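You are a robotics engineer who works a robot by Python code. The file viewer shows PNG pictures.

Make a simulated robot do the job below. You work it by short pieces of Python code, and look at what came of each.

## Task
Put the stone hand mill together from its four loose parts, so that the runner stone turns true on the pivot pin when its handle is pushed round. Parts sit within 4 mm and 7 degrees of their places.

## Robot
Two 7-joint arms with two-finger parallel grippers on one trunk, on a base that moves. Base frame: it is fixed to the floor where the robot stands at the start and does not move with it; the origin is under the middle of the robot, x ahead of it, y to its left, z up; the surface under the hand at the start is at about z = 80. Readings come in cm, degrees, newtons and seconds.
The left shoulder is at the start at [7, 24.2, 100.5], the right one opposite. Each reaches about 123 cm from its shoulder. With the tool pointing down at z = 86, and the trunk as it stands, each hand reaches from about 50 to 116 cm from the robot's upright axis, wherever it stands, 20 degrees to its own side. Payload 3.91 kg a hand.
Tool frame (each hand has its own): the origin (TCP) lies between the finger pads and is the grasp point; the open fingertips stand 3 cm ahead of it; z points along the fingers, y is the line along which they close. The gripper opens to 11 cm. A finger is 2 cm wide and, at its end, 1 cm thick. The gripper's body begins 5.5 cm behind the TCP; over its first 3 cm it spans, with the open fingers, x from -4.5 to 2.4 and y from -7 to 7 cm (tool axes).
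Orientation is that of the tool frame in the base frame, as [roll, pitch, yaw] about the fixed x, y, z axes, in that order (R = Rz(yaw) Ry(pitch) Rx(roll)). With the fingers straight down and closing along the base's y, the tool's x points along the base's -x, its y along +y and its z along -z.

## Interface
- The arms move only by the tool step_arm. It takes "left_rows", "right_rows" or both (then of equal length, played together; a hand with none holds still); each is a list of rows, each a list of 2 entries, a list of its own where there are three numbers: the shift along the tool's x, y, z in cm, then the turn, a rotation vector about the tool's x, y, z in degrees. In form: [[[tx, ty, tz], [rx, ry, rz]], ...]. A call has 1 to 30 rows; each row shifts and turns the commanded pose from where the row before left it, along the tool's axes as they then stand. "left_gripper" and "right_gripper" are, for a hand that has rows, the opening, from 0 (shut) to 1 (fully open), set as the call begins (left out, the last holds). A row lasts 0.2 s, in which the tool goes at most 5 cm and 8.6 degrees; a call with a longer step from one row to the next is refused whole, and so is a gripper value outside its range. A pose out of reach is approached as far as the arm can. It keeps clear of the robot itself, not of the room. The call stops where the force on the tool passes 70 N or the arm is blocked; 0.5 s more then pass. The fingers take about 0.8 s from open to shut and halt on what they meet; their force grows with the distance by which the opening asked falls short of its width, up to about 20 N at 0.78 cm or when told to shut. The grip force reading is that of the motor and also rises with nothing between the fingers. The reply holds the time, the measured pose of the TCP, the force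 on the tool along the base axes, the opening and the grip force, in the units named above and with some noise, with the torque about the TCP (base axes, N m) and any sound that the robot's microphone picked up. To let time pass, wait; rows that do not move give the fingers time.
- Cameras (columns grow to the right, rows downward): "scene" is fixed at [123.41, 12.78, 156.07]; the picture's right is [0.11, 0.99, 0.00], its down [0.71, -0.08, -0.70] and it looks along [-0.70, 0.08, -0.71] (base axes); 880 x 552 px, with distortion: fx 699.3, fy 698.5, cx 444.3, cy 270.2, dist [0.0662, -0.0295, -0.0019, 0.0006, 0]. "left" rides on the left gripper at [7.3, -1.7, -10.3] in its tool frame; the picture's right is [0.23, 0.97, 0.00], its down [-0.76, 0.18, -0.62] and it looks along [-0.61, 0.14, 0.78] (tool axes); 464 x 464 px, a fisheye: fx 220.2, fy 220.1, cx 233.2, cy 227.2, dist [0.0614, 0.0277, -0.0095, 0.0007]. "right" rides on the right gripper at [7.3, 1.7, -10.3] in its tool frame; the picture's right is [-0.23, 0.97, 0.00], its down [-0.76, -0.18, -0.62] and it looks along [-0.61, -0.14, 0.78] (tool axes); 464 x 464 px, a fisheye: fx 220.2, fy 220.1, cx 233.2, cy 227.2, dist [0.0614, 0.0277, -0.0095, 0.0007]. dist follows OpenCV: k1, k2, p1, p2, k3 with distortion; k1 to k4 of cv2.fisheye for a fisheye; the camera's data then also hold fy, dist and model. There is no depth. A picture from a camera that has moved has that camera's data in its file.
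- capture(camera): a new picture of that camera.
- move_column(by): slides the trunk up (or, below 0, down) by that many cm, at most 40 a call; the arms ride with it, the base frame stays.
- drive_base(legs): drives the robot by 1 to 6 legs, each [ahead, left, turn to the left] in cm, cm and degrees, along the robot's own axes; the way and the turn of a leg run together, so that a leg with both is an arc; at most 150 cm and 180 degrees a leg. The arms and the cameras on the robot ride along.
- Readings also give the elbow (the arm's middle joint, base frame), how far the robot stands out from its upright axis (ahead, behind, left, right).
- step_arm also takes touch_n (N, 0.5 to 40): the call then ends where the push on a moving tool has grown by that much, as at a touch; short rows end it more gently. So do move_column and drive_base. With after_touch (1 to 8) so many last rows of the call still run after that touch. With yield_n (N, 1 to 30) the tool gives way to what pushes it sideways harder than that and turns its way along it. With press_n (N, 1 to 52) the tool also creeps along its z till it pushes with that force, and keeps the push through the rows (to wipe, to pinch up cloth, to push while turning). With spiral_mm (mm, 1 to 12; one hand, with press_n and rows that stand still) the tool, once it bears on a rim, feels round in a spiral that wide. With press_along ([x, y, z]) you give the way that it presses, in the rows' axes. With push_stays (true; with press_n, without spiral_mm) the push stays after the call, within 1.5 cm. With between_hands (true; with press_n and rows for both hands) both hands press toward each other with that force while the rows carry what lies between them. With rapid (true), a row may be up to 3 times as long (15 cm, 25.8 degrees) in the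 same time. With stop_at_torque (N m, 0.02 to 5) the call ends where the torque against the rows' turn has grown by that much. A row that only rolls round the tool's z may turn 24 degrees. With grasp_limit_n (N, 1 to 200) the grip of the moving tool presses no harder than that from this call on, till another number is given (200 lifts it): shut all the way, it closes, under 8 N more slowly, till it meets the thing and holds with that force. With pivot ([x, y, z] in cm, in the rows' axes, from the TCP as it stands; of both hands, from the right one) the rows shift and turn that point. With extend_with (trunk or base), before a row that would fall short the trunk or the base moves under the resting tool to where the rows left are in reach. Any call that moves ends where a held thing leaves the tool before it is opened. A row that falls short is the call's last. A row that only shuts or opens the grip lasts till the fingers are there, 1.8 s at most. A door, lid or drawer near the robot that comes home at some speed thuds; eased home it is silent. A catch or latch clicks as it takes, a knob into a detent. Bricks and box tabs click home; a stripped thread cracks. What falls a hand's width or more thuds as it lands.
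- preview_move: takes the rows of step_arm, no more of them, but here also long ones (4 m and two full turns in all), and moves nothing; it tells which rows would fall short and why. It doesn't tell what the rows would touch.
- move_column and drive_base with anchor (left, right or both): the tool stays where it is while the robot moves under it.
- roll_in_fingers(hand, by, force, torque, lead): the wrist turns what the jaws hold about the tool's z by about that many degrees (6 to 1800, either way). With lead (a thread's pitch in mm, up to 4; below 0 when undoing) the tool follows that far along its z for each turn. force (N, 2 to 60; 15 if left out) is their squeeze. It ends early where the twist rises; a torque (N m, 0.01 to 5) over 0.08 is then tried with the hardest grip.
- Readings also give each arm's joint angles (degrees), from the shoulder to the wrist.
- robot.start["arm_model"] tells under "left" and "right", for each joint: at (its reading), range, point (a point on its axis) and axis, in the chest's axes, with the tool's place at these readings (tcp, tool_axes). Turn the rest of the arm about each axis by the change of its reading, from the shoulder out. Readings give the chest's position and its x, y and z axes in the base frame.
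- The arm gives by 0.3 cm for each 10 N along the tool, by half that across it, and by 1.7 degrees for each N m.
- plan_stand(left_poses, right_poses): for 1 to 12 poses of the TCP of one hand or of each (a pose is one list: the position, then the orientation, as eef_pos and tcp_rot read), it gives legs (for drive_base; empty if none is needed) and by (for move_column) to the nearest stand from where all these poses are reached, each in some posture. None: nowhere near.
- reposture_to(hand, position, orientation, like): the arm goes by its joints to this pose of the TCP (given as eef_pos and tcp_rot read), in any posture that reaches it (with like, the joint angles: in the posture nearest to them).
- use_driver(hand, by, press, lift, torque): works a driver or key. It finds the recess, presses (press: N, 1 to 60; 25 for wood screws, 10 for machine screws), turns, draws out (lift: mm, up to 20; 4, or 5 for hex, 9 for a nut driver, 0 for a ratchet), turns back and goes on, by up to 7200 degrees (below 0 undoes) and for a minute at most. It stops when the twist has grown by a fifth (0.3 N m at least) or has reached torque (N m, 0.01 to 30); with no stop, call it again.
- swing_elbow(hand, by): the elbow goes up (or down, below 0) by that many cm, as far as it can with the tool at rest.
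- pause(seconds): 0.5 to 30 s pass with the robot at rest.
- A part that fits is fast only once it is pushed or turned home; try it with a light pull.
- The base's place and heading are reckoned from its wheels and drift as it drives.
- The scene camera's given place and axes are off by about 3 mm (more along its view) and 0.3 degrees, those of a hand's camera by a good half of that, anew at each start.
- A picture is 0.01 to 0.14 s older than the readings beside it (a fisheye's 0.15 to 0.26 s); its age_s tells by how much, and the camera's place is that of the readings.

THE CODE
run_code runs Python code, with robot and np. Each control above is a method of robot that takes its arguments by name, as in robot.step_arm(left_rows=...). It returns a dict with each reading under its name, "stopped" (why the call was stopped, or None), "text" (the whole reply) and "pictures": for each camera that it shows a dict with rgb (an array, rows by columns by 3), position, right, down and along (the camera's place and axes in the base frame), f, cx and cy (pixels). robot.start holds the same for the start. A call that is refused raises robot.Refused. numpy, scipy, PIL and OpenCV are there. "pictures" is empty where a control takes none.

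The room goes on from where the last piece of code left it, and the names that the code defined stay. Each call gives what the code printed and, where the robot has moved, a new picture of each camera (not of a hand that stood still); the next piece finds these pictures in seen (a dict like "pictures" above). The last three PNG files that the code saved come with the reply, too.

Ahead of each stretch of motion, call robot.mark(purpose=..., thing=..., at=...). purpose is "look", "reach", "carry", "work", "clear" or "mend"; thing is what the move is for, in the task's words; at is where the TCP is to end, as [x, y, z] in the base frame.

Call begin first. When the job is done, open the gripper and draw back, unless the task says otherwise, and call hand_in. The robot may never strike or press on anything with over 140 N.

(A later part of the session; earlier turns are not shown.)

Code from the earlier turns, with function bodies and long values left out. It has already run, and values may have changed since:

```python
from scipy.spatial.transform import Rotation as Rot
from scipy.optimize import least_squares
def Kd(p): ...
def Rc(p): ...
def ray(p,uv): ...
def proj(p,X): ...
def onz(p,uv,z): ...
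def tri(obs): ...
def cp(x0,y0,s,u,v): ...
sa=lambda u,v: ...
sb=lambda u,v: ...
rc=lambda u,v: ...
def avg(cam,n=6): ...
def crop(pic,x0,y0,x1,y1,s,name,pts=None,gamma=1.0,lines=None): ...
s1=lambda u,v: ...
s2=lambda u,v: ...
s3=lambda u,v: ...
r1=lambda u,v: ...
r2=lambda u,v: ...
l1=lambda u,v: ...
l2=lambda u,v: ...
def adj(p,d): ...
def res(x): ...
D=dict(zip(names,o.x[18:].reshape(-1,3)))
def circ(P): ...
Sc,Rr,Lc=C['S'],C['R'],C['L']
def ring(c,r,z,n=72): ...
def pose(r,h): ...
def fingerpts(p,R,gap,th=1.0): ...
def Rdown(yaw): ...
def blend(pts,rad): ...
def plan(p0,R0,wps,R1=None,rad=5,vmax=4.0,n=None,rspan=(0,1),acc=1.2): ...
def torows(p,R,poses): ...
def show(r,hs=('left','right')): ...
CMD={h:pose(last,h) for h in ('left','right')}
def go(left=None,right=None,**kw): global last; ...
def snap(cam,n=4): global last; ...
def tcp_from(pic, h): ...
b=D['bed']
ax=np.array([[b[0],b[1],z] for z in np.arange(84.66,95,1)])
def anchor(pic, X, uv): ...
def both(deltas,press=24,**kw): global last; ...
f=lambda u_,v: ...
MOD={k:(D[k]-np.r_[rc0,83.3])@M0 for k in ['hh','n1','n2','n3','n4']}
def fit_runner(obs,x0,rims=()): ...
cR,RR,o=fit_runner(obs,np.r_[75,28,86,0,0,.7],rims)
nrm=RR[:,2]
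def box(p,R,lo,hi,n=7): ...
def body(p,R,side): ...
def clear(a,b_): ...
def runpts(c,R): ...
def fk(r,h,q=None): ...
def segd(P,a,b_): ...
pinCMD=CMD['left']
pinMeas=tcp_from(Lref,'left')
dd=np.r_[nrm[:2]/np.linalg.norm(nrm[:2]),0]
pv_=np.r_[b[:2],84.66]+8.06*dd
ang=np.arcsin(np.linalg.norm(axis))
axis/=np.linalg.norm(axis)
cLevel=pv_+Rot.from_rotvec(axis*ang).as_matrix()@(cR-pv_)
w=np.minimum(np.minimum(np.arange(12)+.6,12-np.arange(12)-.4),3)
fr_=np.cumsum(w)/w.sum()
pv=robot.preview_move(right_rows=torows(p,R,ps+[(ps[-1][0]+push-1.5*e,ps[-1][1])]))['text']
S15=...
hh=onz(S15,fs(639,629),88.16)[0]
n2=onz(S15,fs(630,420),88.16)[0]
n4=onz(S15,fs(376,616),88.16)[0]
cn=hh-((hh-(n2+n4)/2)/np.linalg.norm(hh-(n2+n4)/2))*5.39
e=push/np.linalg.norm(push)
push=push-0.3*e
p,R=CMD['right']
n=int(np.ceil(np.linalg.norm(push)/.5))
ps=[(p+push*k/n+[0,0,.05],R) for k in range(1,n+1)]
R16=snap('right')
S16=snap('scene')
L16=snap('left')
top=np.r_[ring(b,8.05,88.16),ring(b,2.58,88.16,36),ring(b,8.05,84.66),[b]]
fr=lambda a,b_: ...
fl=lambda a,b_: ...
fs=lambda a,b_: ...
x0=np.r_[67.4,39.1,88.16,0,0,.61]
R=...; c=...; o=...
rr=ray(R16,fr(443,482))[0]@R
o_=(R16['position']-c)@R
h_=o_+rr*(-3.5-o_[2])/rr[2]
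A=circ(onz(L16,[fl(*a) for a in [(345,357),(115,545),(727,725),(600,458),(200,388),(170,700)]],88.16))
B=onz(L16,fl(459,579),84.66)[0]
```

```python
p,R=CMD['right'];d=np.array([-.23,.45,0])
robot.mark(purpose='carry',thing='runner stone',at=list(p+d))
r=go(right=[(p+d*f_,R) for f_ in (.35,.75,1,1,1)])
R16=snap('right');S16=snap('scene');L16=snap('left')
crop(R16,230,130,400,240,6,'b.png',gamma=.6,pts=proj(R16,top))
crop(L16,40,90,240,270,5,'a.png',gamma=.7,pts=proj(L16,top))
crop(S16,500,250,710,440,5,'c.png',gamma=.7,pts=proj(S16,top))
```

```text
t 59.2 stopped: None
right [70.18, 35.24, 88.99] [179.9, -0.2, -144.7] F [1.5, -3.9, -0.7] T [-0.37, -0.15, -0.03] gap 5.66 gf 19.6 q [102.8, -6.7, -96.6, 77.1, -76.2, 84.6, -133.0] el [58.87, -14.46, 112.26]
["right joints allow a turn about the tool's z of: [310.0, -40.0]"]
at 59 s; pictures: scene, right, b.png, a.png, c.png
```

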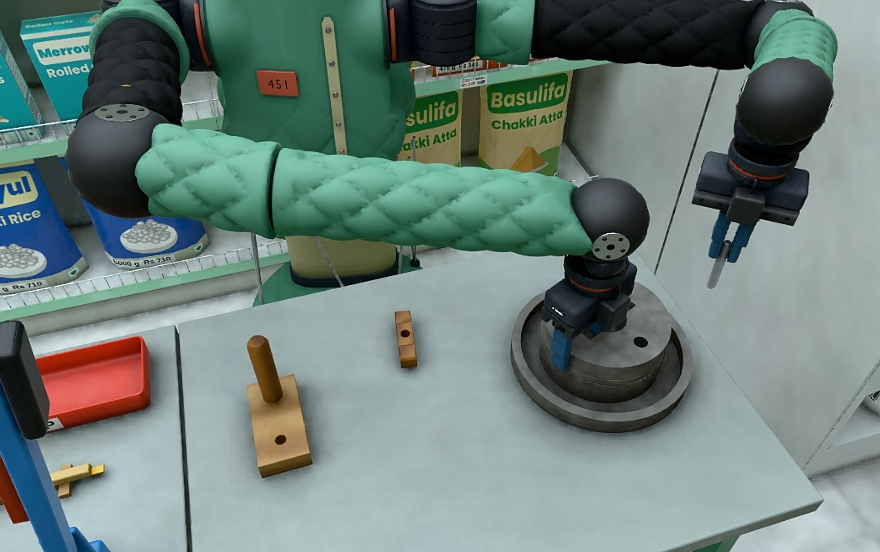

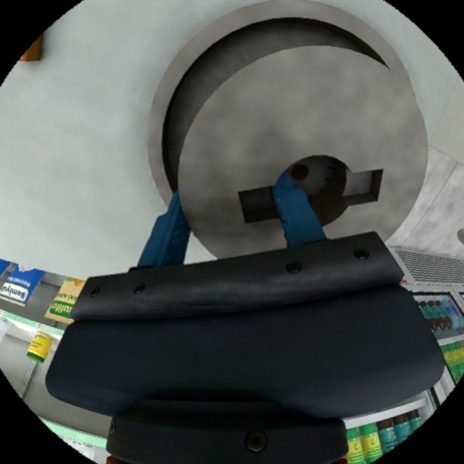

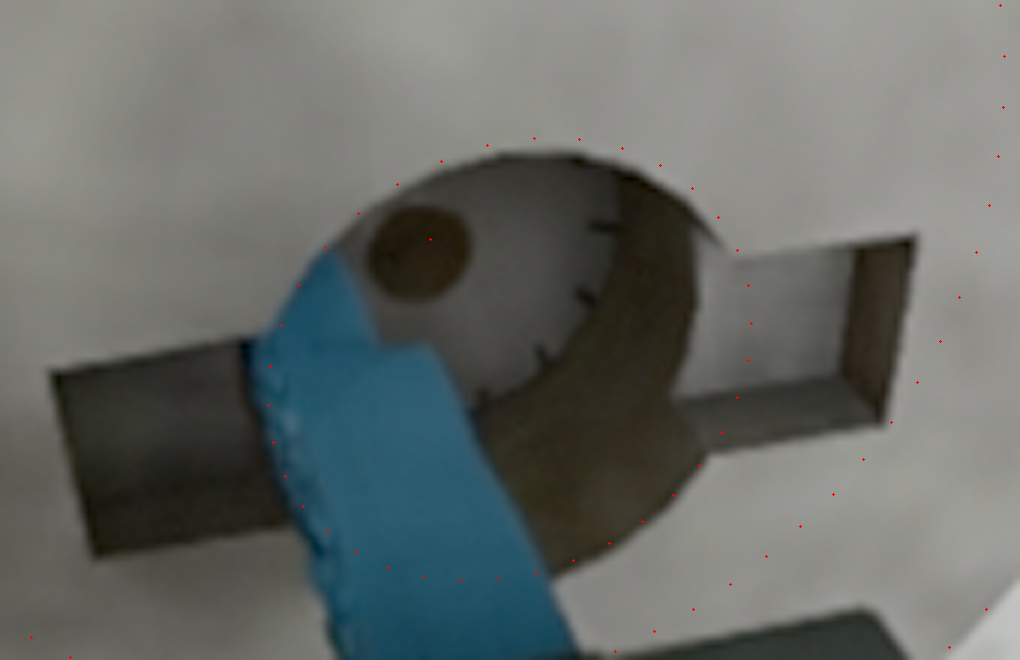

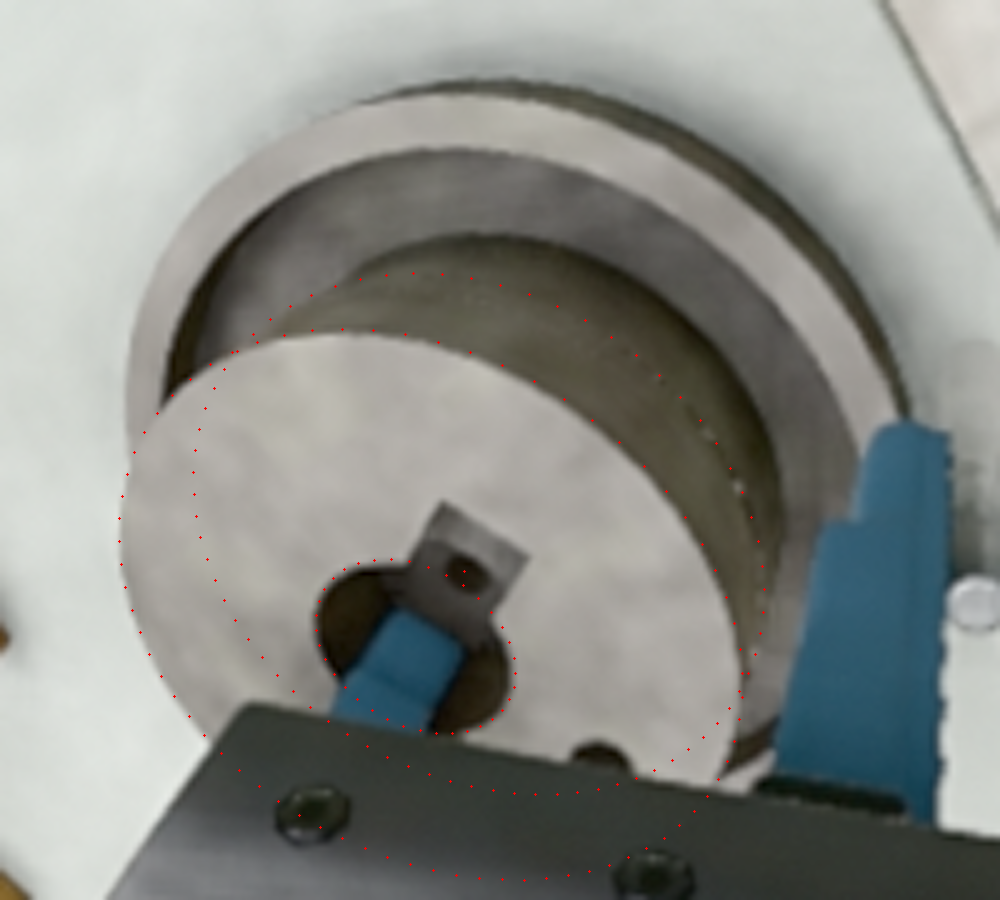

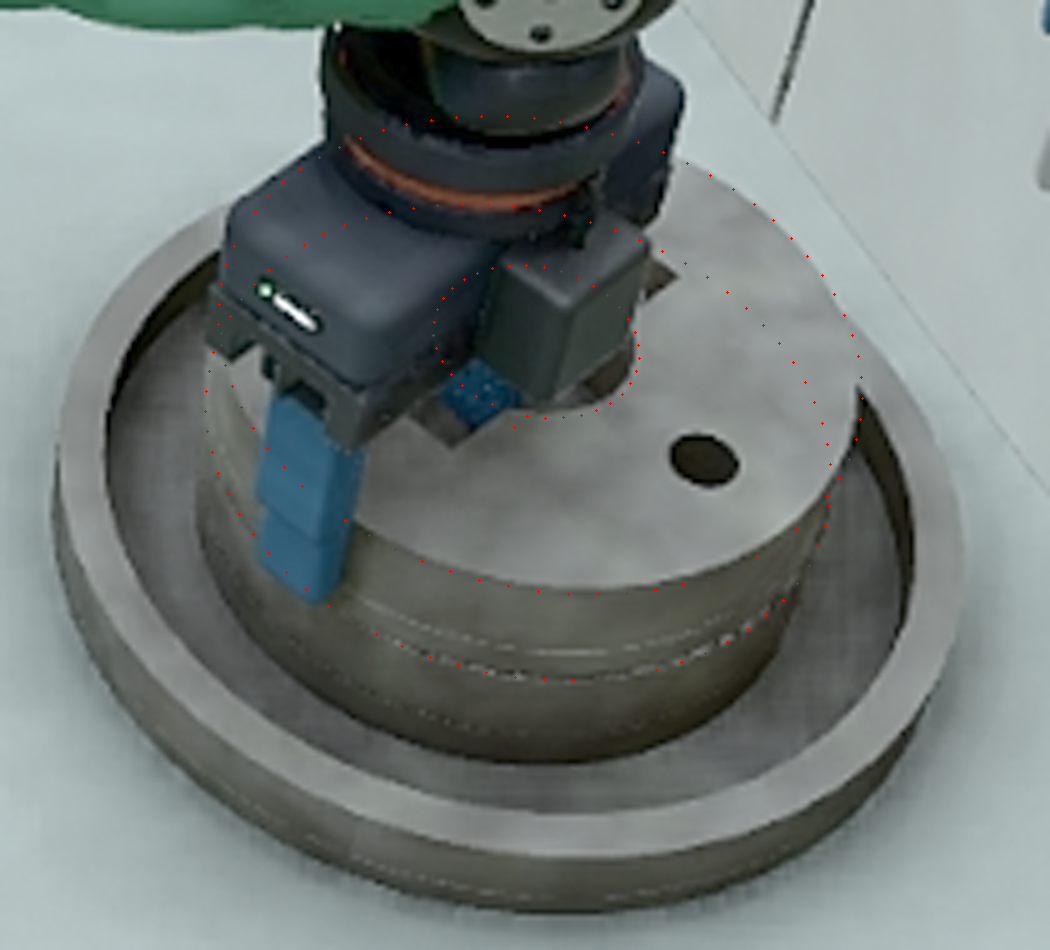

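```python
f6=lambda a,b_:cp(230,130,6,a,b_)
c,R,o=fit_runner([(R16,{'n1':f6(920,232),'n2':f6(887,425),'n3':f6(48,373),'n4':f6(92,559)},1)],x0,[(R16,[fr(*a) for a in [(475,105),(55,510),(805,420),(650,148),(160,248),(170,742),(700,680)]],8.05,0)])
print(c,np.degrees(Rot.from_matrix(R).as_rotvec()),np.abs(o.fun).max())
rr=ray(R16,f6(419,253))[0]@R; o_=(R16['position']-c)@R; h_=o_+rr*(-3.5-o_[2])/rr[2]; print('hole in runner frame',h_,'world',R@np.r_[h_[:2],0])
print('scene',onz(S16,fs(705,461),88.16)[0][:2]-5.39*np.array([np.cos(.613),np.sin(.613)])-b[:2])
print('left',(onz(L16,fl(443,500),88.16)+onz(L16,fl(531,555),88.16))[0][:2]/2-4.43*np.array([-np.sin(.613),np.cos(.613)])-onz(L16,fl(466,574),84.66)[0][:2])
```

```text
[67.31 39.36 88.39] [ 1.05 -0.29 35.05] 0.5870737571639708
hole in runner frame [ 0.01 -0.06 -3.5 ] world [ 0.04 -0.05 -0.  ]
scene [-0.1  -0.03]
left [ 0.01 -0.05]
at 59 s; pictures: none, as the robot has not moved
```

```python
robot.mark(purpose='clear',thing='runner stone',at=[70.2,35.25,95])
r=go(right=[CMD['right']],right_gripper=6.9/11)
p,R=CMD['right']
pr_=plan(p,R,[(p[0],p[1],96),(61.8,13.72,93),(61.8,13.72,87)],Rdown(1.9),rad=[3.2,4],vmax=3.6,acc=1,rspan=(.2,.9))
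q,Q=CMD['left'];pc=pinCMD[0]
pl_=[CMD['left']]*4+plan(q,Q,[(pc[0],pc[1],101.5),(pc[0],pc[1],94.7)],pinCMD[1],rad=[3.5],vmax=2.8,acc=.8)
n=max(len(pr_),len(pl_))+2; pr_+= [pr_[-1]]*(n-len(pr_)); pl_+=[pl_[-1]]*(n-len(pl_))
print(n,min(clear(a,b_) for a,b_ in zip(pl_,pr_)));print(np.array([[np.linalg.norm(a[0][:2]-b[:2]),a[0][2]-8.85] for a in pl_]).T)
pv=robot.preview_move(left_rows=torows(*CMD['left'],pl_),right_rows=torows(*CMD['right'],pr_))['text'];print(pv)
if 'every row' in pv:
    robot.mark(purpose='carry',thing='pivot pin',at=[pc[0],pc[1],94.7])
    r=go(left=pl_,right=pr_)
    R17=snap('right');S17=snap('scene');L17=snap('left')
    print(tcp_from(L17,'left')[0],pinMeas[0],tcp_from(R17,'right')[0])
    crop(L17,190,120,280,230,9,'a.png',gamma=.6,pts=proj(L17,ax))
    crop(R17,150,70,320,260,5,'b.png',gamma=.7,pts=proj(R17,[D['bh']]))
    crop(S17,560,270,660,360,10,'c.png',gamma=.7,pts=proj(S17,np.r_[ax,top]))
```

```text
t 60.1 stopped: None
right [70.11, 35.37, 88.95] [179.9, -0.1, -144.5] F [-0.4, -0.1, 0.2] T [-0.02, 0.03, 0.0] gap 6.86 gf 0.1 q [102.7, -6.8, -96.6, 76.9, -76.2, 84.7, -133.1] el [59.06, -14.22, 112.29]
["right joints allow a turn about the tool's z of: [310.0, -40.0]"]
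17 8.20428035682128
[[14.84 14.84 14.84 14.84 14.4  13.23 11.33  8.78  6.22  3.66  1.08  0.13  0.13  0.13  0.13  0.13  0.13]
 [88.65 88.65 88.65 88.65 88.77 89.08 89.59 90.28 90.96 91.65 91.73 89.48 87.51 86.3  85.85 85.85 85.85]]
every row is in reach
t 63.5 stopped: None
left [67.15, 39.69, 94.88] [179.8, -0.2, 152.0] F [-0.3, 0.0, -1.1] T [0.03, 0.02, -0.03] gap 1.12 gf 19.9 q [87.8, 67.0, -71.5, 114.8, 95.6, -105.3, 20.3] el [31.31, 72.57, 101.2]
right [61.45, 13.66, 87.11] [-179.9, 0.1, -178.0] F [0.6, -0.1, 0.0] T [0.0, -0.03, 0.02] gap 6.86 gf 0.1 q [106.3, 16.6, -100.4, 110.3, -77.8, 79.3, -90.7] el [58.13, -36.13, 114.89]
["left joints allow a turn about the tool's z of: [190.0, -150.0]", "right joints allow a turn about the tool's z of: [310.0, -80.0]"]
[67.1  39.63 94.77] [67.33 39.7  91.14] [61.66 13.65 86.93]
at 64 s; pictures: scene, right, left, a.png, b.png, c.png
```

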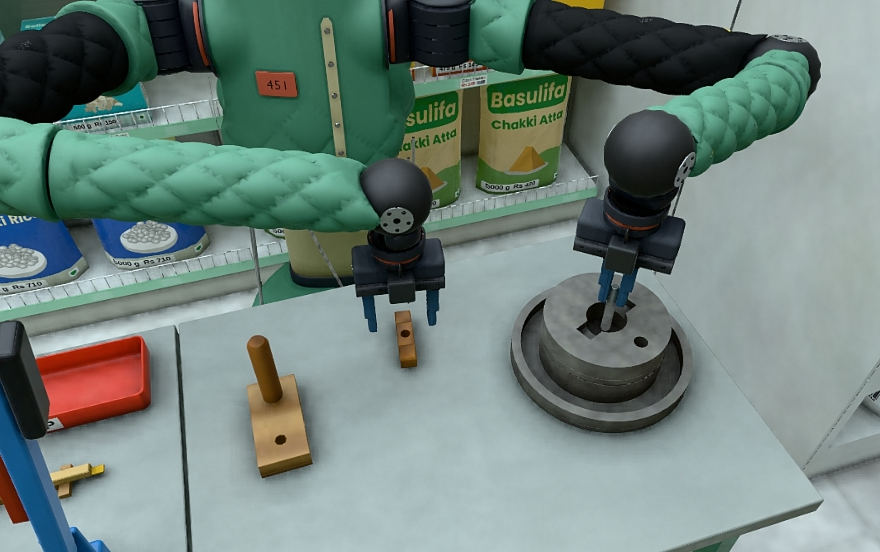

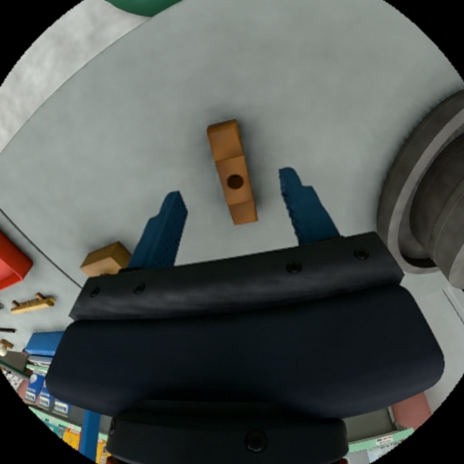

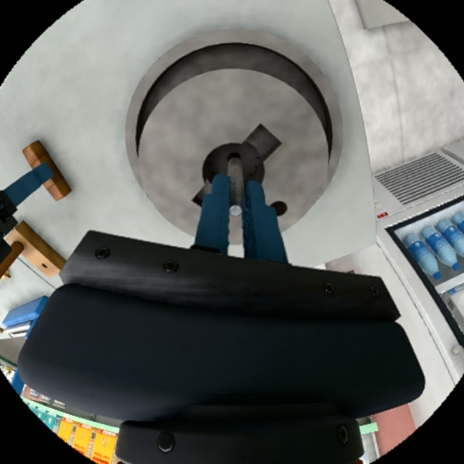

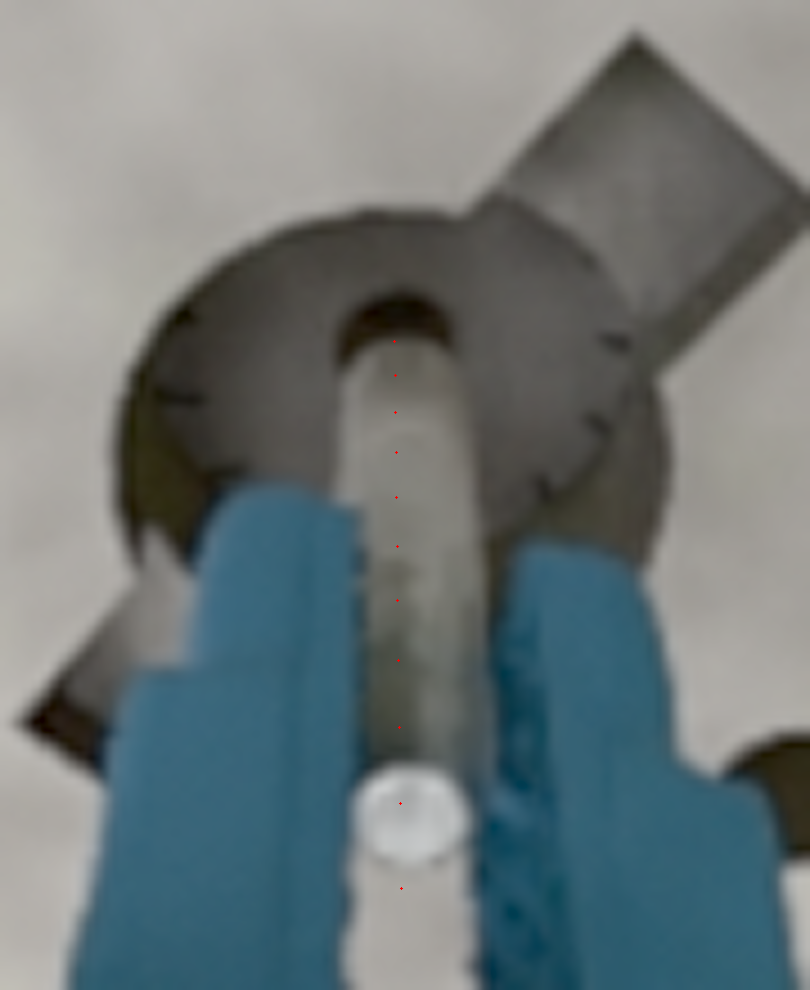

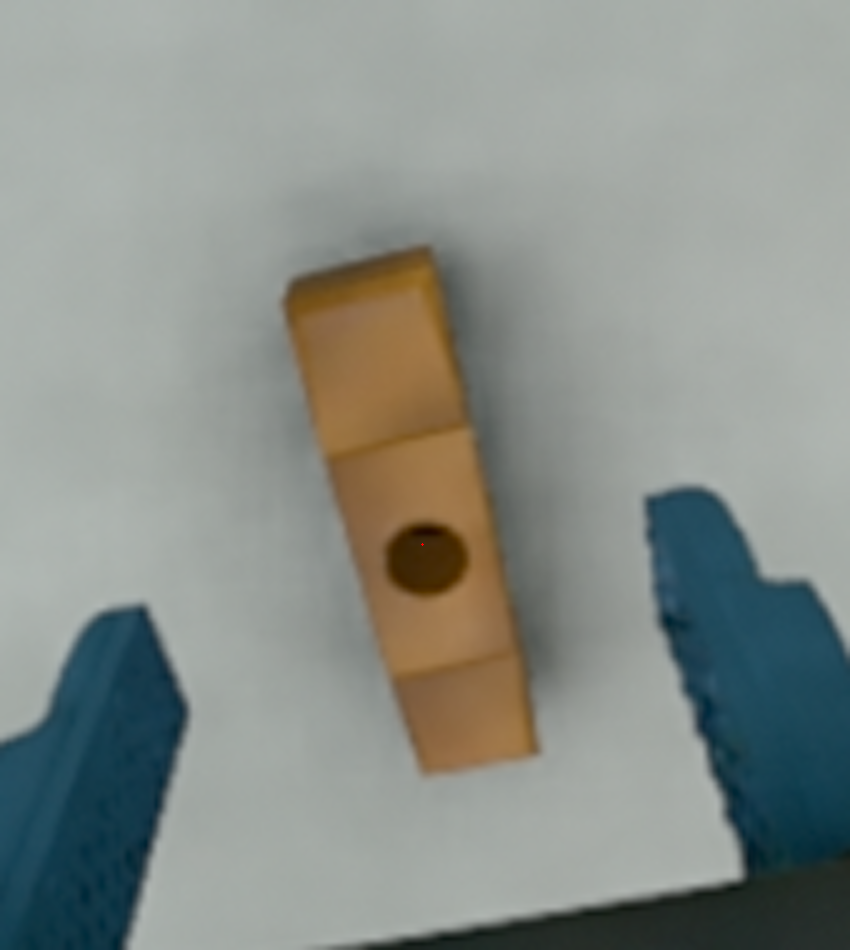

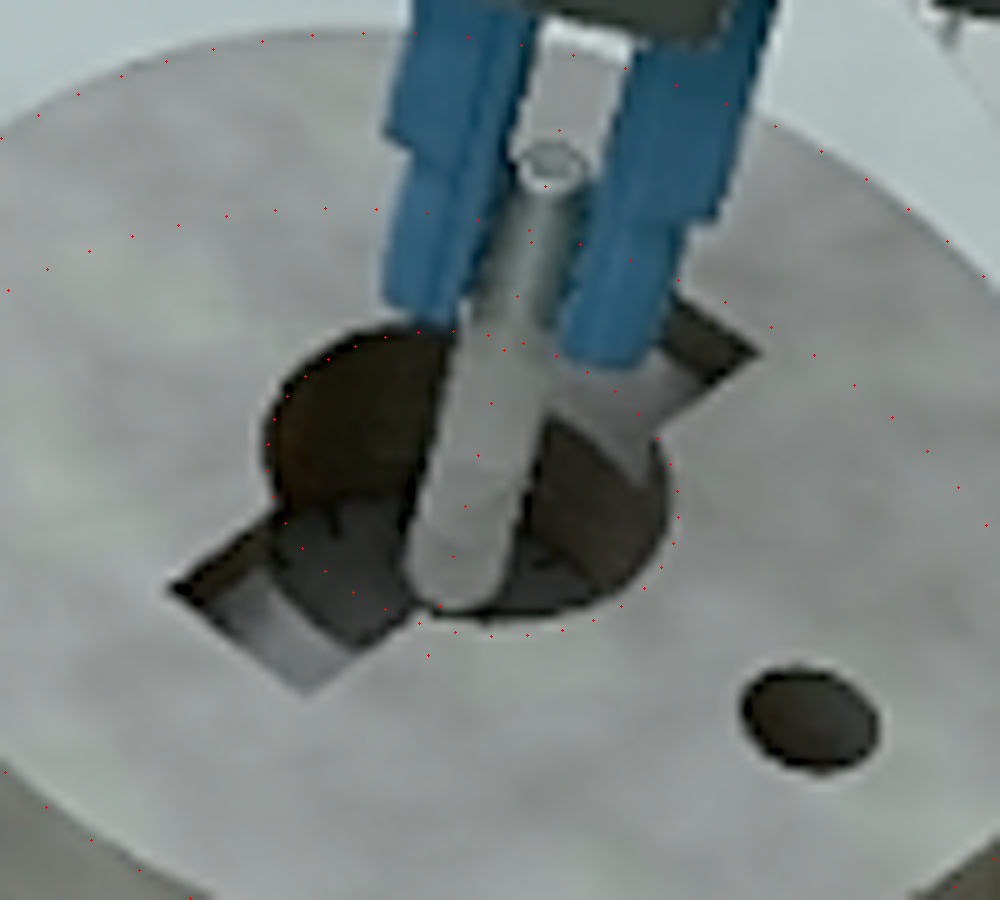

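```python
p,R=CMD['left']
d=np.array([0.12,-0.1,0])
ps=[(p+d+[0,0,-z],R) for z in np.arange(.4,4.5,.4)]
robot.mark(purpose='carry',thing='pivot pin',at=[67.25,39.55,91.1])
r=go(left=ps,touch_n=9)
```

```text
t 66.4 stopped: stopped in row 11 (left hand): the force on the tool changed by as much as was asked; the commanded pose now lies on the row's line, as far along as the tool got
left [67.19, 39.62, 91.25] [179.8, -0.2, 152.0] F [-0.7, 0.7, 1.4] T [0.0, 0.01, -0.01] gap 1.12 gf 19.3 q [85.8, 67.6, -73.3, 115.6, 93.5, -102.2, 20.0] el [31.01, 72.7, 100.07]
["left joints allow a turn about the tool's z of: [190.0, -150.0]", "stopped in row 11 (left hand): the force on the tool changed by as much as was asked; the commanded pose now lies on the row's line, as far along as the tool got"]
at 66 s; pictures: scene, left
```

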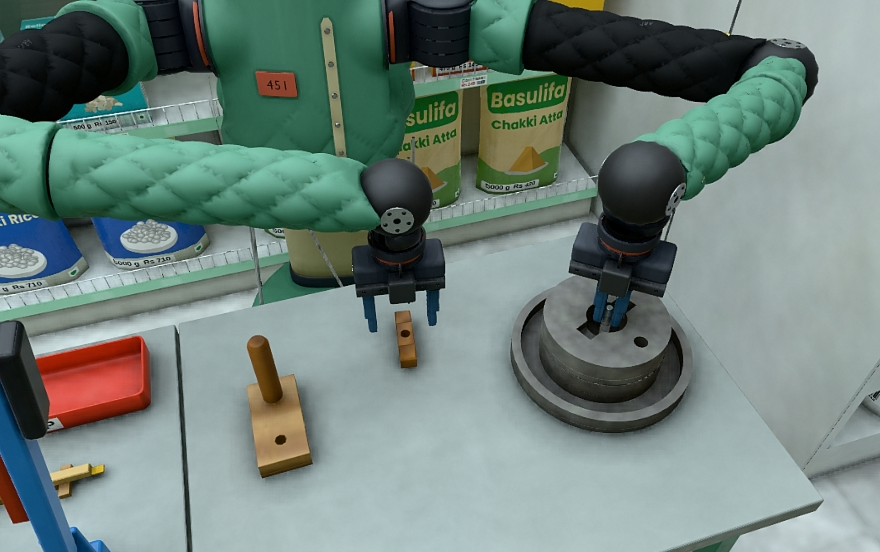

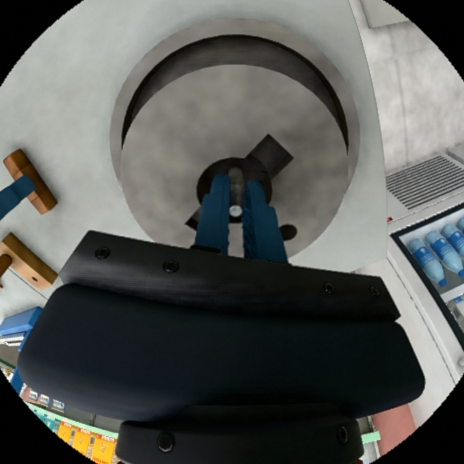

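```python
fr=lambda a,b_:cp(150,70,5,a,b_)
pR,RRt=tcp_from(R17,'right')
print(tri([(R17,fr(427,559)),(Sc,s1(304,403))]))
bh=onz(R17,fr(427,559),81.9)[0];cs_=onz(R17,[fr(*a) for a in [(327,459),(472,425),(394,679),(522,651)]],81.9);print(bh,cs_)
v=(cs_[2]+cs_[3]-cs_[0]-cs_[1]);byaw=np.degrees(np.arctan2(v[1],v[0]));print(byaw)
robot.mark(purpose='clear',thing='pivot pin',at=[64,57,98])
r=go(left=[CMD['left']],left_gripper=2.3/11)
CMD['right']=(pR,CMD['right'][1])
p,R=CMD['left']
pl_=plan(p,R,[(p[0],p[1],97.5),(64,57,98)],rad=3,vmax=3.6,acc=1)
tb=np.array([bh[0]-.03,bh[1],83.7])
pr_=plan(*CMD['right'],[tb+[0,0,2],tb],Rdown(1.9),rad=.8,n=len(pl_),vmax=1,acc=.5)
robot.mark(purpose='reach',thing='wooden bridge',at=list(tb))
r=go(left=pl_,right=pr_,right_gripper=3.8/11)
r=go(right=[CMD['right']],right_gripper=0)
R18=snap('right');S18=snap('scene');L18=snap('left')
print(tcp_from(R18,'right')[0])
crop(R18,150,90,320,280,5,'b.png',gamma=.7)
crop(S18,560,270,660,360,10,'c.png',gamma=.7,pts=proj(S18,ax))
```

```text
(array([61.97, 13.74, 82.1 ]), [array([-0.3,  0. ]), array([0.2, 0. ])])
[62.07 13.74 81.9 ] [[60.13 12.61 81.9 ]
 [60.03 14.81 81.9 ]
 [64.17 12.78 81.9 ]
 [64.03 14.96 81.9 ]]
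2.2853712743004344
t 67.1 stopped: None
left [67.15, 39.58, 90.99] [179.9, -0.2, 152.0] F [0.0, 0.3, 0.7] T [-0.02, 0.01, -0.02] gap 2.28 gf 0.0 q [85.7, 67.7, -73.3, 115.6, 93.5, -102.1, 20.0] el [30.98, 72.66, 100.26]
["left joints allow a turn about the tool's z of: [190.0, -150.0]"]
t 69.6 stopped: None
left [63.87, 56.88, 97.86] [179.9, -0.2, 152.0] F [1.0, 0.5, 0.1] T [-0.01, 0.01, -0.01] gap 2.28 gf 0.1 q [88.3, 79.6, -69.1, 108.7, 95.5, -108.1, 1.9] el [19.93, 77.03, 101.49]
right [61.93, 13.6, 83.7] [-179.8, 0.0, -178.0] F [-0.4, -0.3, -0.9] T [0.0, 0.0, 0.01] gap 3.75 gf 0.0 q [104.5, 16.2, -102.2, 110.0, -79.9, 77.7, -90.6] el [58.21, -35.76, 113.25]
["left joints allow a turn about the tool's z of: [170.0, -170.0]", "right joints allow a turn about the tool's z of: [300.0, -80.0]"]
t 70.1 stopped: None
right [61.93, 13.6, 83.81] [-179.8, 0.0, -178.0] F [0.2, 0.2, -0.2] T [0.01, 0.01, -0.03] gap 2.12 gf 19.8 q [104.6, 16.2, -102.1, 110.0, -79.8, 77.8, -90.6] el [58.55, -35.69, 113.19]
["right joints allow a turn about the tool's z of: [300.0, -80.0]"]
[61.87 13.72 83.78]
at 70 s; pictures: scene, right, left, b.png, c.png
```

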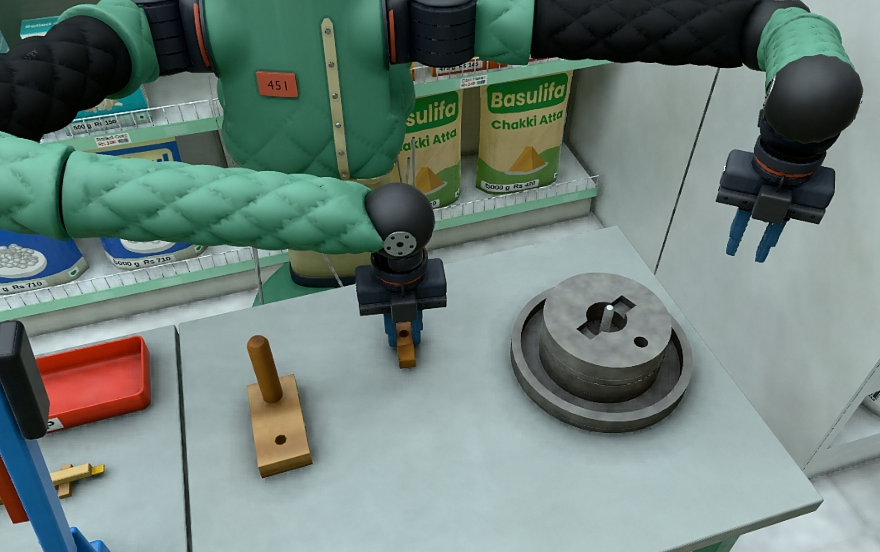

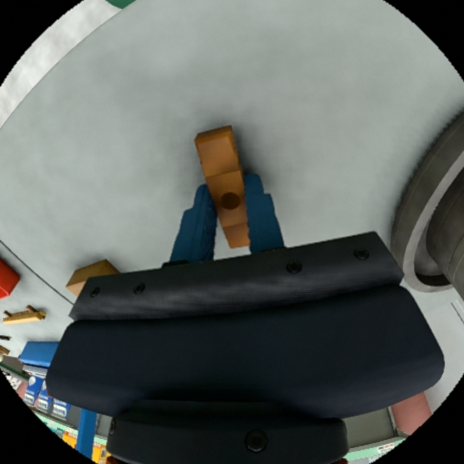

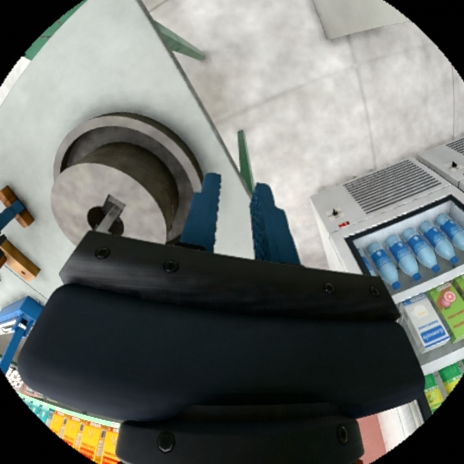

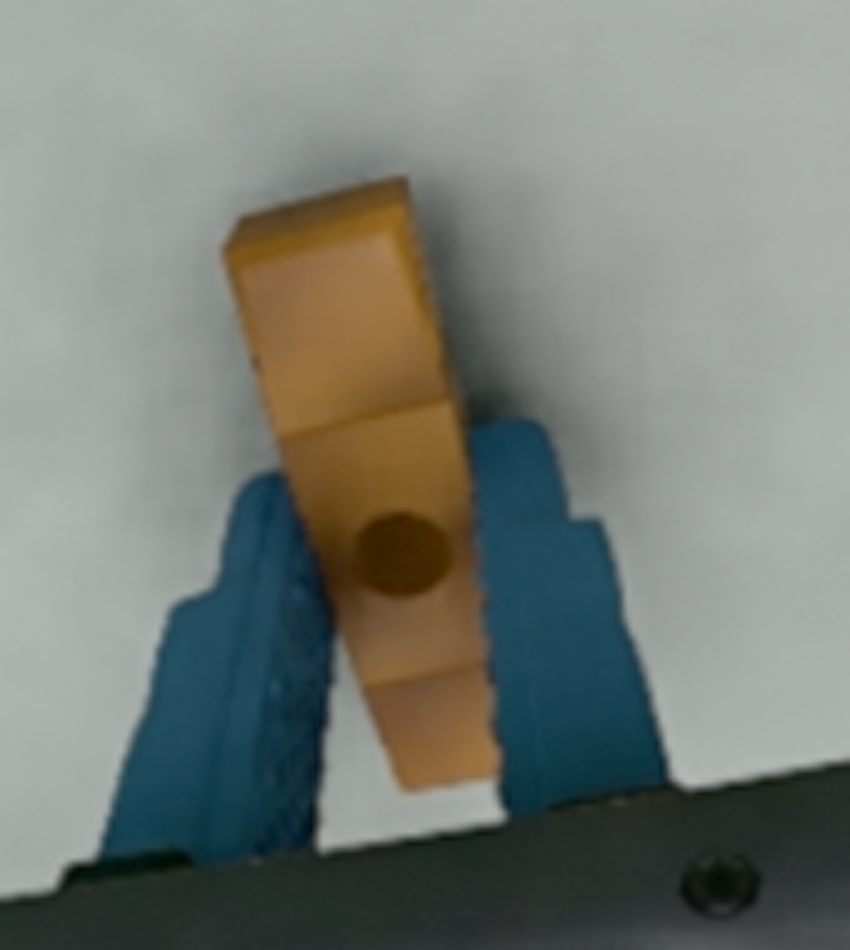

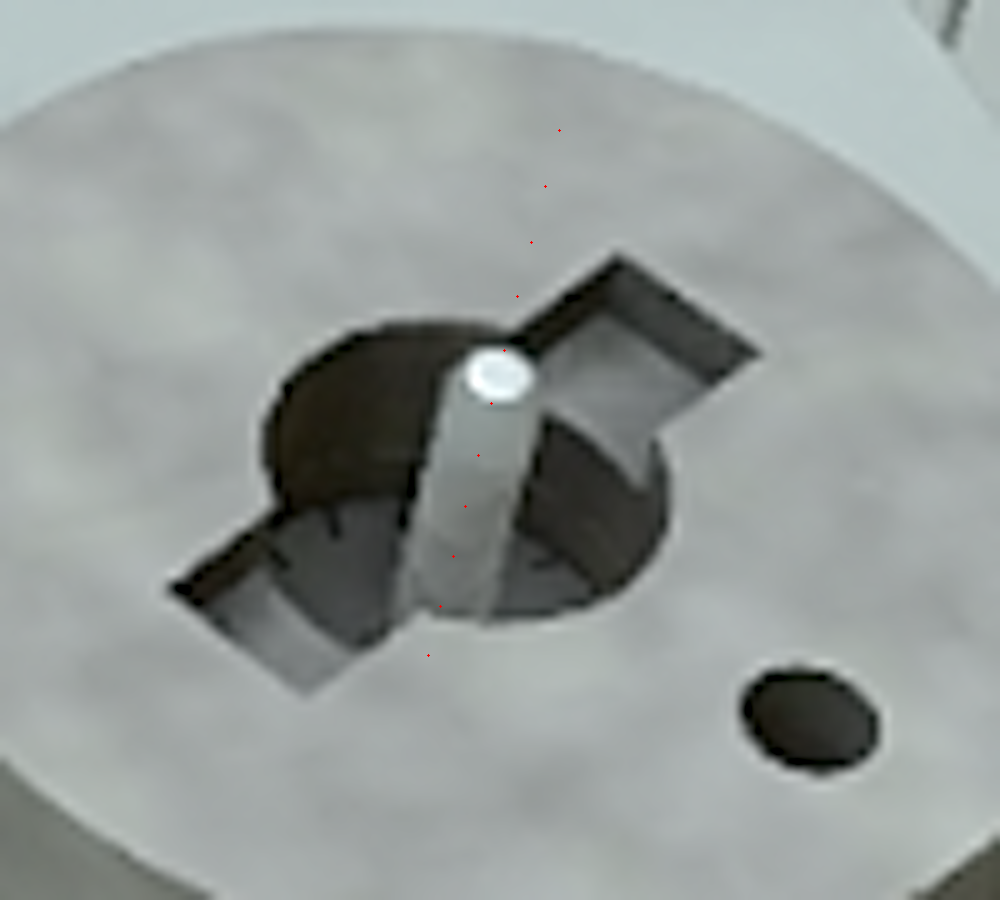

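```python
fs=lambda a,b_:cp(560,270,10,a,b_)
N=onz(S18,[fs(*a) for a in [(620,250),(766,353),(163,589),(306,696)]],88.2);v=N[0]+N[1]-N[2]-N[3]
nyaw=np.degrees(np.arctan2(v[1],v[0]));print(N.mean(0),nyaw,onz(S18,fs(810,719),88.2))
pR,RRt=tcp_from(R18,'right')
fr=lambda a,b_:cp(150,90,5,a,b_)
for z in (81.9,82.05):
    P=onz(R18,[fr(*a) for a in [(402,554),(281,441),(452,398),(366,688)]],z);print(z,(P-pR)@RRt)
tg=np.array([b[0],b[1],95.2]);Rt=Rdown(nyaw-180)
p,R=CMD['right']
pr_=plan(p,R,[(p[0],p[1],96.5),(tg[0],tg[1],96.8),tg],Rt,rad=[7,1.5],vmax=3.6,acc=1,rspan=(.1,.9))
print(len(pr_),min(clear(CMD['left'],x) for x in pr_));print(np.array([[np.linalg.norm(a[0][:2]-b[:2]),a[0][2]-4] for a in pr_]).T)
print(robot.preview_move(right_rows=torows(p,R,pr_))['text'])
```

```text
[67.02 39.51 88.2 ] 124.34763838581051 [[71.48 42.58 88.2 ]]
81.9 [[-0.14 -0.21  1.88]
 [ 1.81 -1.28  1.88]
 [ 1.88  0.9   1.87]
 [-2.21 -1.24  1.88]]
82.05 [[-0.05 -0.19  1.73]
 [ 1.88 -1.24  1.73]
 [ 1.95  0.91  1.72]
 [-2.09 -1.21  1.73]]
16 2.309335979561593
[[26.28 26.28 26.28 26.22 25.47 23.48 20.68 17.72 14.76 11.8   8.84  5.88  2.92  0.79  0.03  0.  ]
 [80.19 81.51 83.65 86.61 89.45 91.59 92.49 92.6  92.63 92.67 92.7  92.73 92.77 92.68 91.69 91.2 ]]
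every row is in reach
at 70 s; pictures: scene
```

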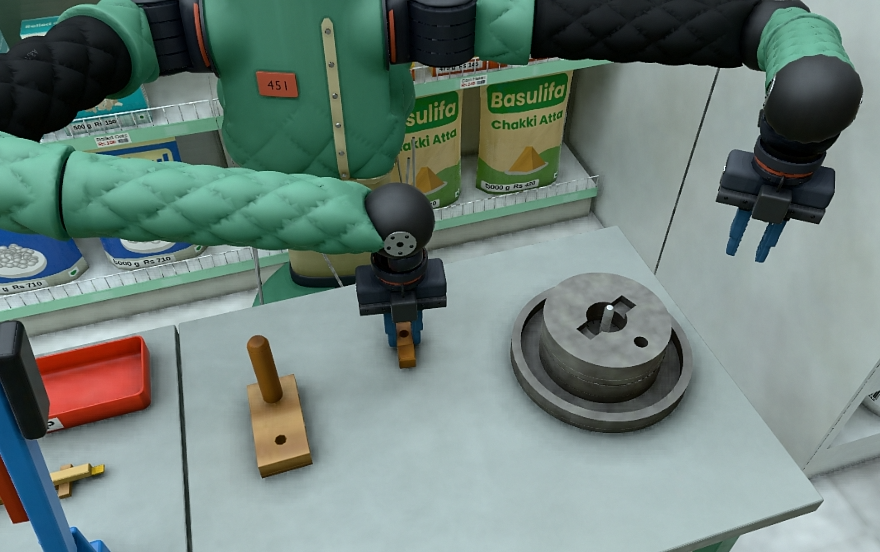

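```python
robot.mark(purpose='carry',thing='wooden bridge',at=list(tg))
r=go(right=pr_+[pr_[-1]]*2)
R19=snap('right');S19=snap('scene');L19=snap('left')
print(tcp_from(R19,'right')[0])
crop(R19,150,90,320,280,5,'b.png',gamma=.7,pts=proj(R19,ax))
crop(L19,50,160,170,270,8,'a.png',gamma=.7,pts=proj(L19,ax))
crop(S19,560,260,660,360,10,'c.png',gamma=.7,pts=proj(S19,ax))
```

```text
t 73.8 stopped: None
right [67.13, 39.47, 95.36] [-180.0, 0.0, 124.6] F [-0.3, 0.2, -0.1] T [-0.01, 0.03, 0.0] gap 2.11 gf 19.5 q [112.0, -11.2, -100.1, 74.2, -65.7, 82.3, -42.7] el [55.69, -10.25, 120.03]
["right joints allow a turn about the tool's z of: [170.0, -130.0]"]
[67.11 39.57 95.29]
at 74 s; pictures: scene, right, b.png, a.png, c.png
```

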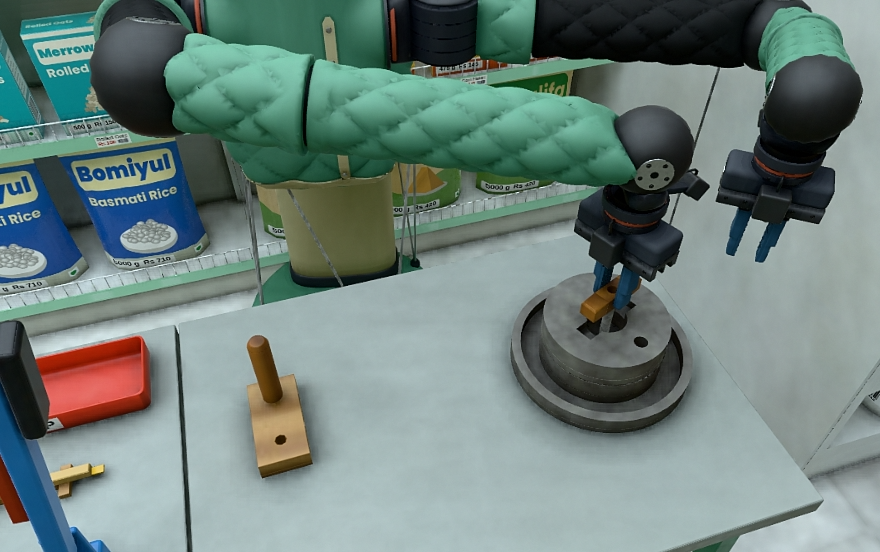

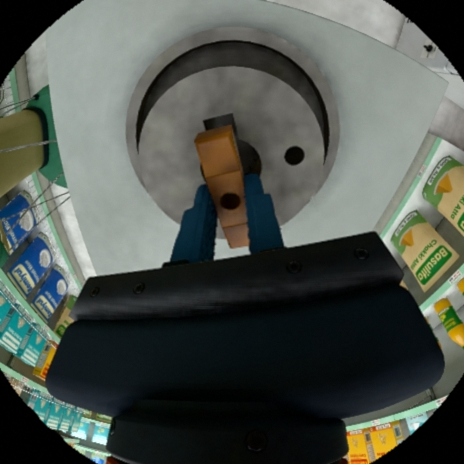

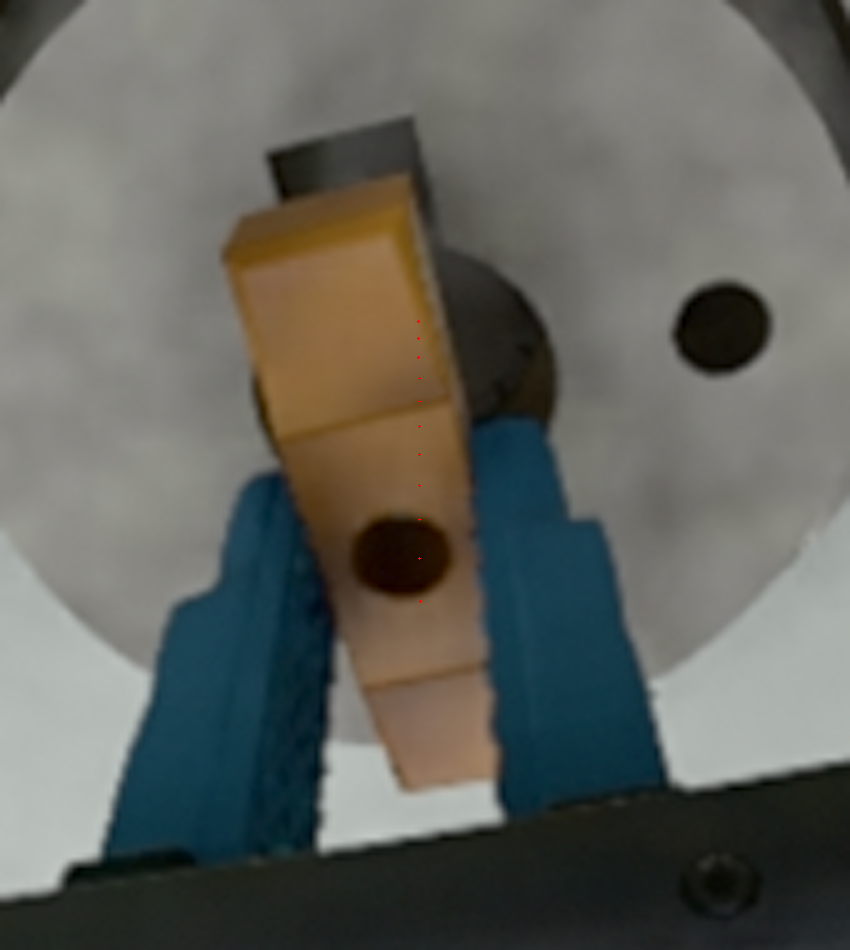

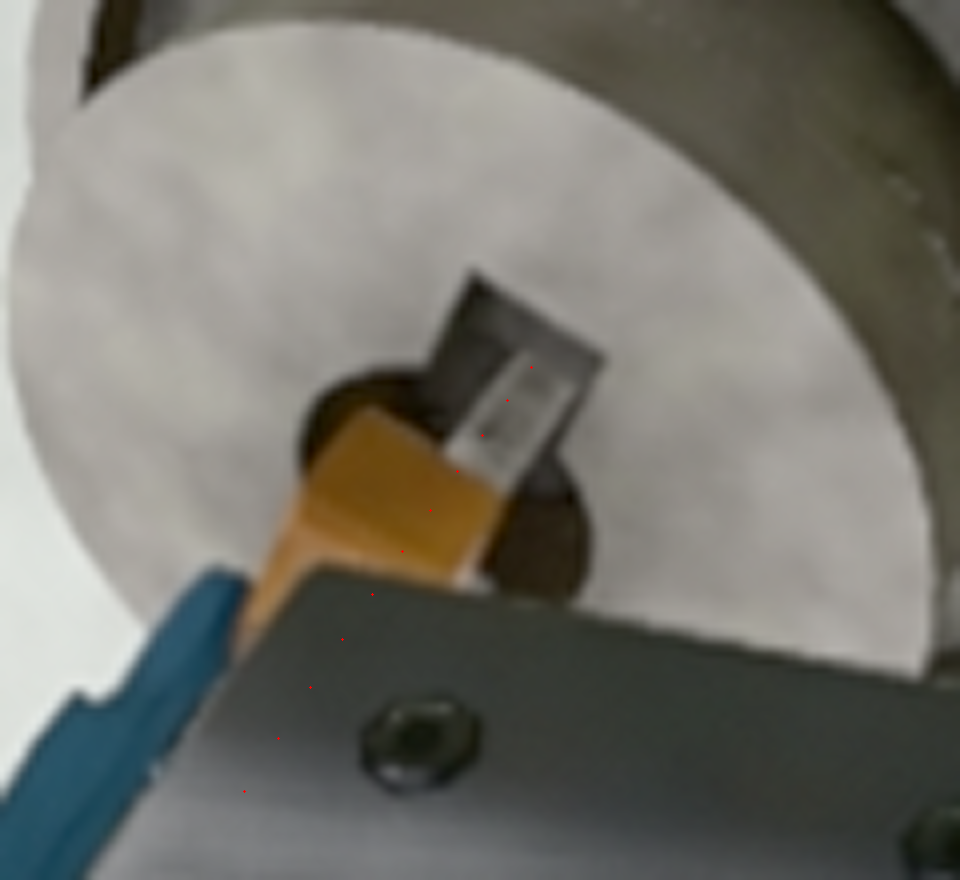

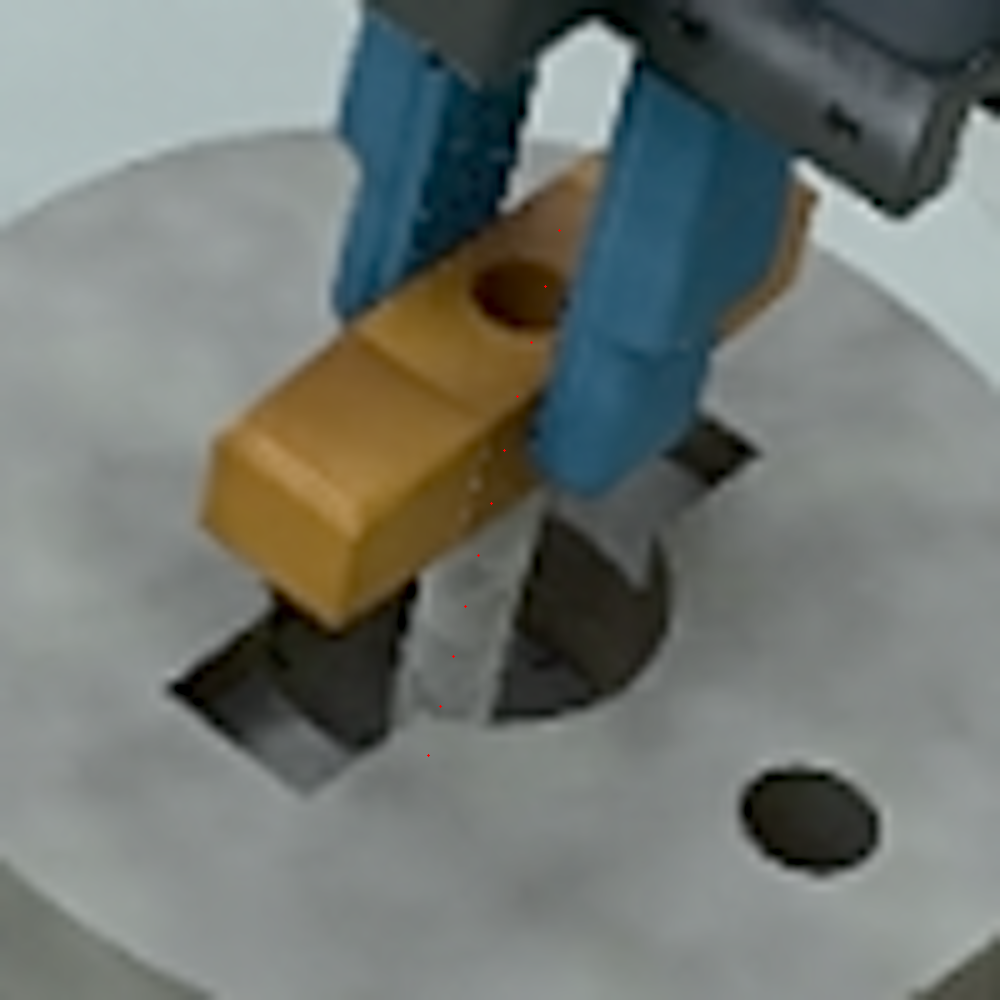

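```python
fs=lambda a,b_:cp(560,260,10,a,b_); fr=lambda a,b_:cp(150,90,5,a,b_)
Xs={'n1':fs(620,350),'n2':fs(766,453),'hh':fs(810,819)};Xr={'n1':fr(265,153),'n2':fr(415,116),'hh':fr(722,328)}
for zt in (88.2,88.3):
    W={k:onz(S19,v,zt)[0] for k,v in Xs.items()}
    def rs(d):
        q=adj(R19,d); return np.r_[np.concatenate([(proj(q,W[k])[0]-Xr[k])/.3 for k in W]),d/np.array([.2,.2,.2,.3,.3,.3])]
    o=least_squares(rs,np.zeros(6));Rq=adj(R19,o.x)
    H,e_=tri([(S19,fs(521,295)),(Rq,fr(402,555))])
    cs_=onz(Rq,[fr(*a) for a in [(281,441),(366,688)]],H[2]);v=cs_[0]-cs_[1]
    ce=onz(Rq,[fr(*a) for a in [(226,258),(410,207)]],H[2]-.3)
    print(zt,o.x,o.cost,'hole',H,e_,'pin-hole',b[:2]-H[:2],'yaw',np.degrees(np.arctan2(v[1],v[0])),'runner c',onz(S19,[fs(*a) for a in [(620,350),(766,453),(163,689),(306,796)]],zt).mean(0))
print('pin top',onz(S18,cp(560,270,10,498,375),90.17))
```

```text
88.2 [ 0.05 -0.06  0.07  0.03 -0.09  0.1 ] 0.7904182865640103 hole [67.03 39.33 93.33] [array([0.2, 0.1]), array([-0.3,  0.2])] pin-hole [0.16 0.17] yaw 124.89645997663456 runner c [67.02 39.51 88.2 ]
88.3 [ 0.1   0.02  0.06 -0.02 -0.05  0.12] 0.8428456738508141 hole [67.11 39.3  93.42] [array([0.2, 0.1]), array([-0.3,  0.2])] pin-hole [0.09 0.21] yaw 124.890484208772 runner c [67.1  39.47 88.3 ]
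pin top [[67.18 39.52 90.17]]
at 74 s; pictures: none, as the robot has not moved
```

```python
p,R=CMD['right']
d=np.array([0.12,0.19,0])
ps=[(p+d*.8+[0,0,-.15],R),(p+d+[0,0,-.4],R)]+[(p+d+[0,0,-z],R) for z in np.arange(.7,5.1,.35)]
robot.mark(purpose='carry',thing='wooden bridge',at=[67.2,39.6,91.05])
r=go(right=ps,touch_n=9)
R20=snap('right');S20=snap('scene');L20=snap('left')
print(tcp_from(R20,'right')[0])
crop(R20,150,90,320,280,5,'b.png',gamma=.7)
crop(L20,50,160,170,270,8,'a.png',gamma=.7)
crop(S20,560,260,660,360,10,'c.png',gamma=.7,pts=proj(S20,ax))
```

```text
t 76.8 stopped: stopped in row 12 (right hand): the force on the tool changed by as much as was asked; the commanded pose now lies on the row's line, as far along as the tool got
right [67.19, 39.63, 92.31] [179.6, 0.0, 124.6] F [-0.3, 0.2, -0.1] T [0.0, -0.01, -0.01] gap 2.12 gf 20.4 q [110.9, -11.6, -101.8, 74.8, -66.5, 80.1, -42.3] el [55.97, -9.85, 118.85]
["right joints allow a turn about the tool's z of: [170.0, -130.0]", "stopped in row 12 (right hand): the force on the tool changed by as much as was asked; the commanded pose now lies on the row's line, as far along as the tool got"]
[67.22 39.76 92.35]
at 77 s; pictures: scene, right, b.png, a.png, c.png
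```

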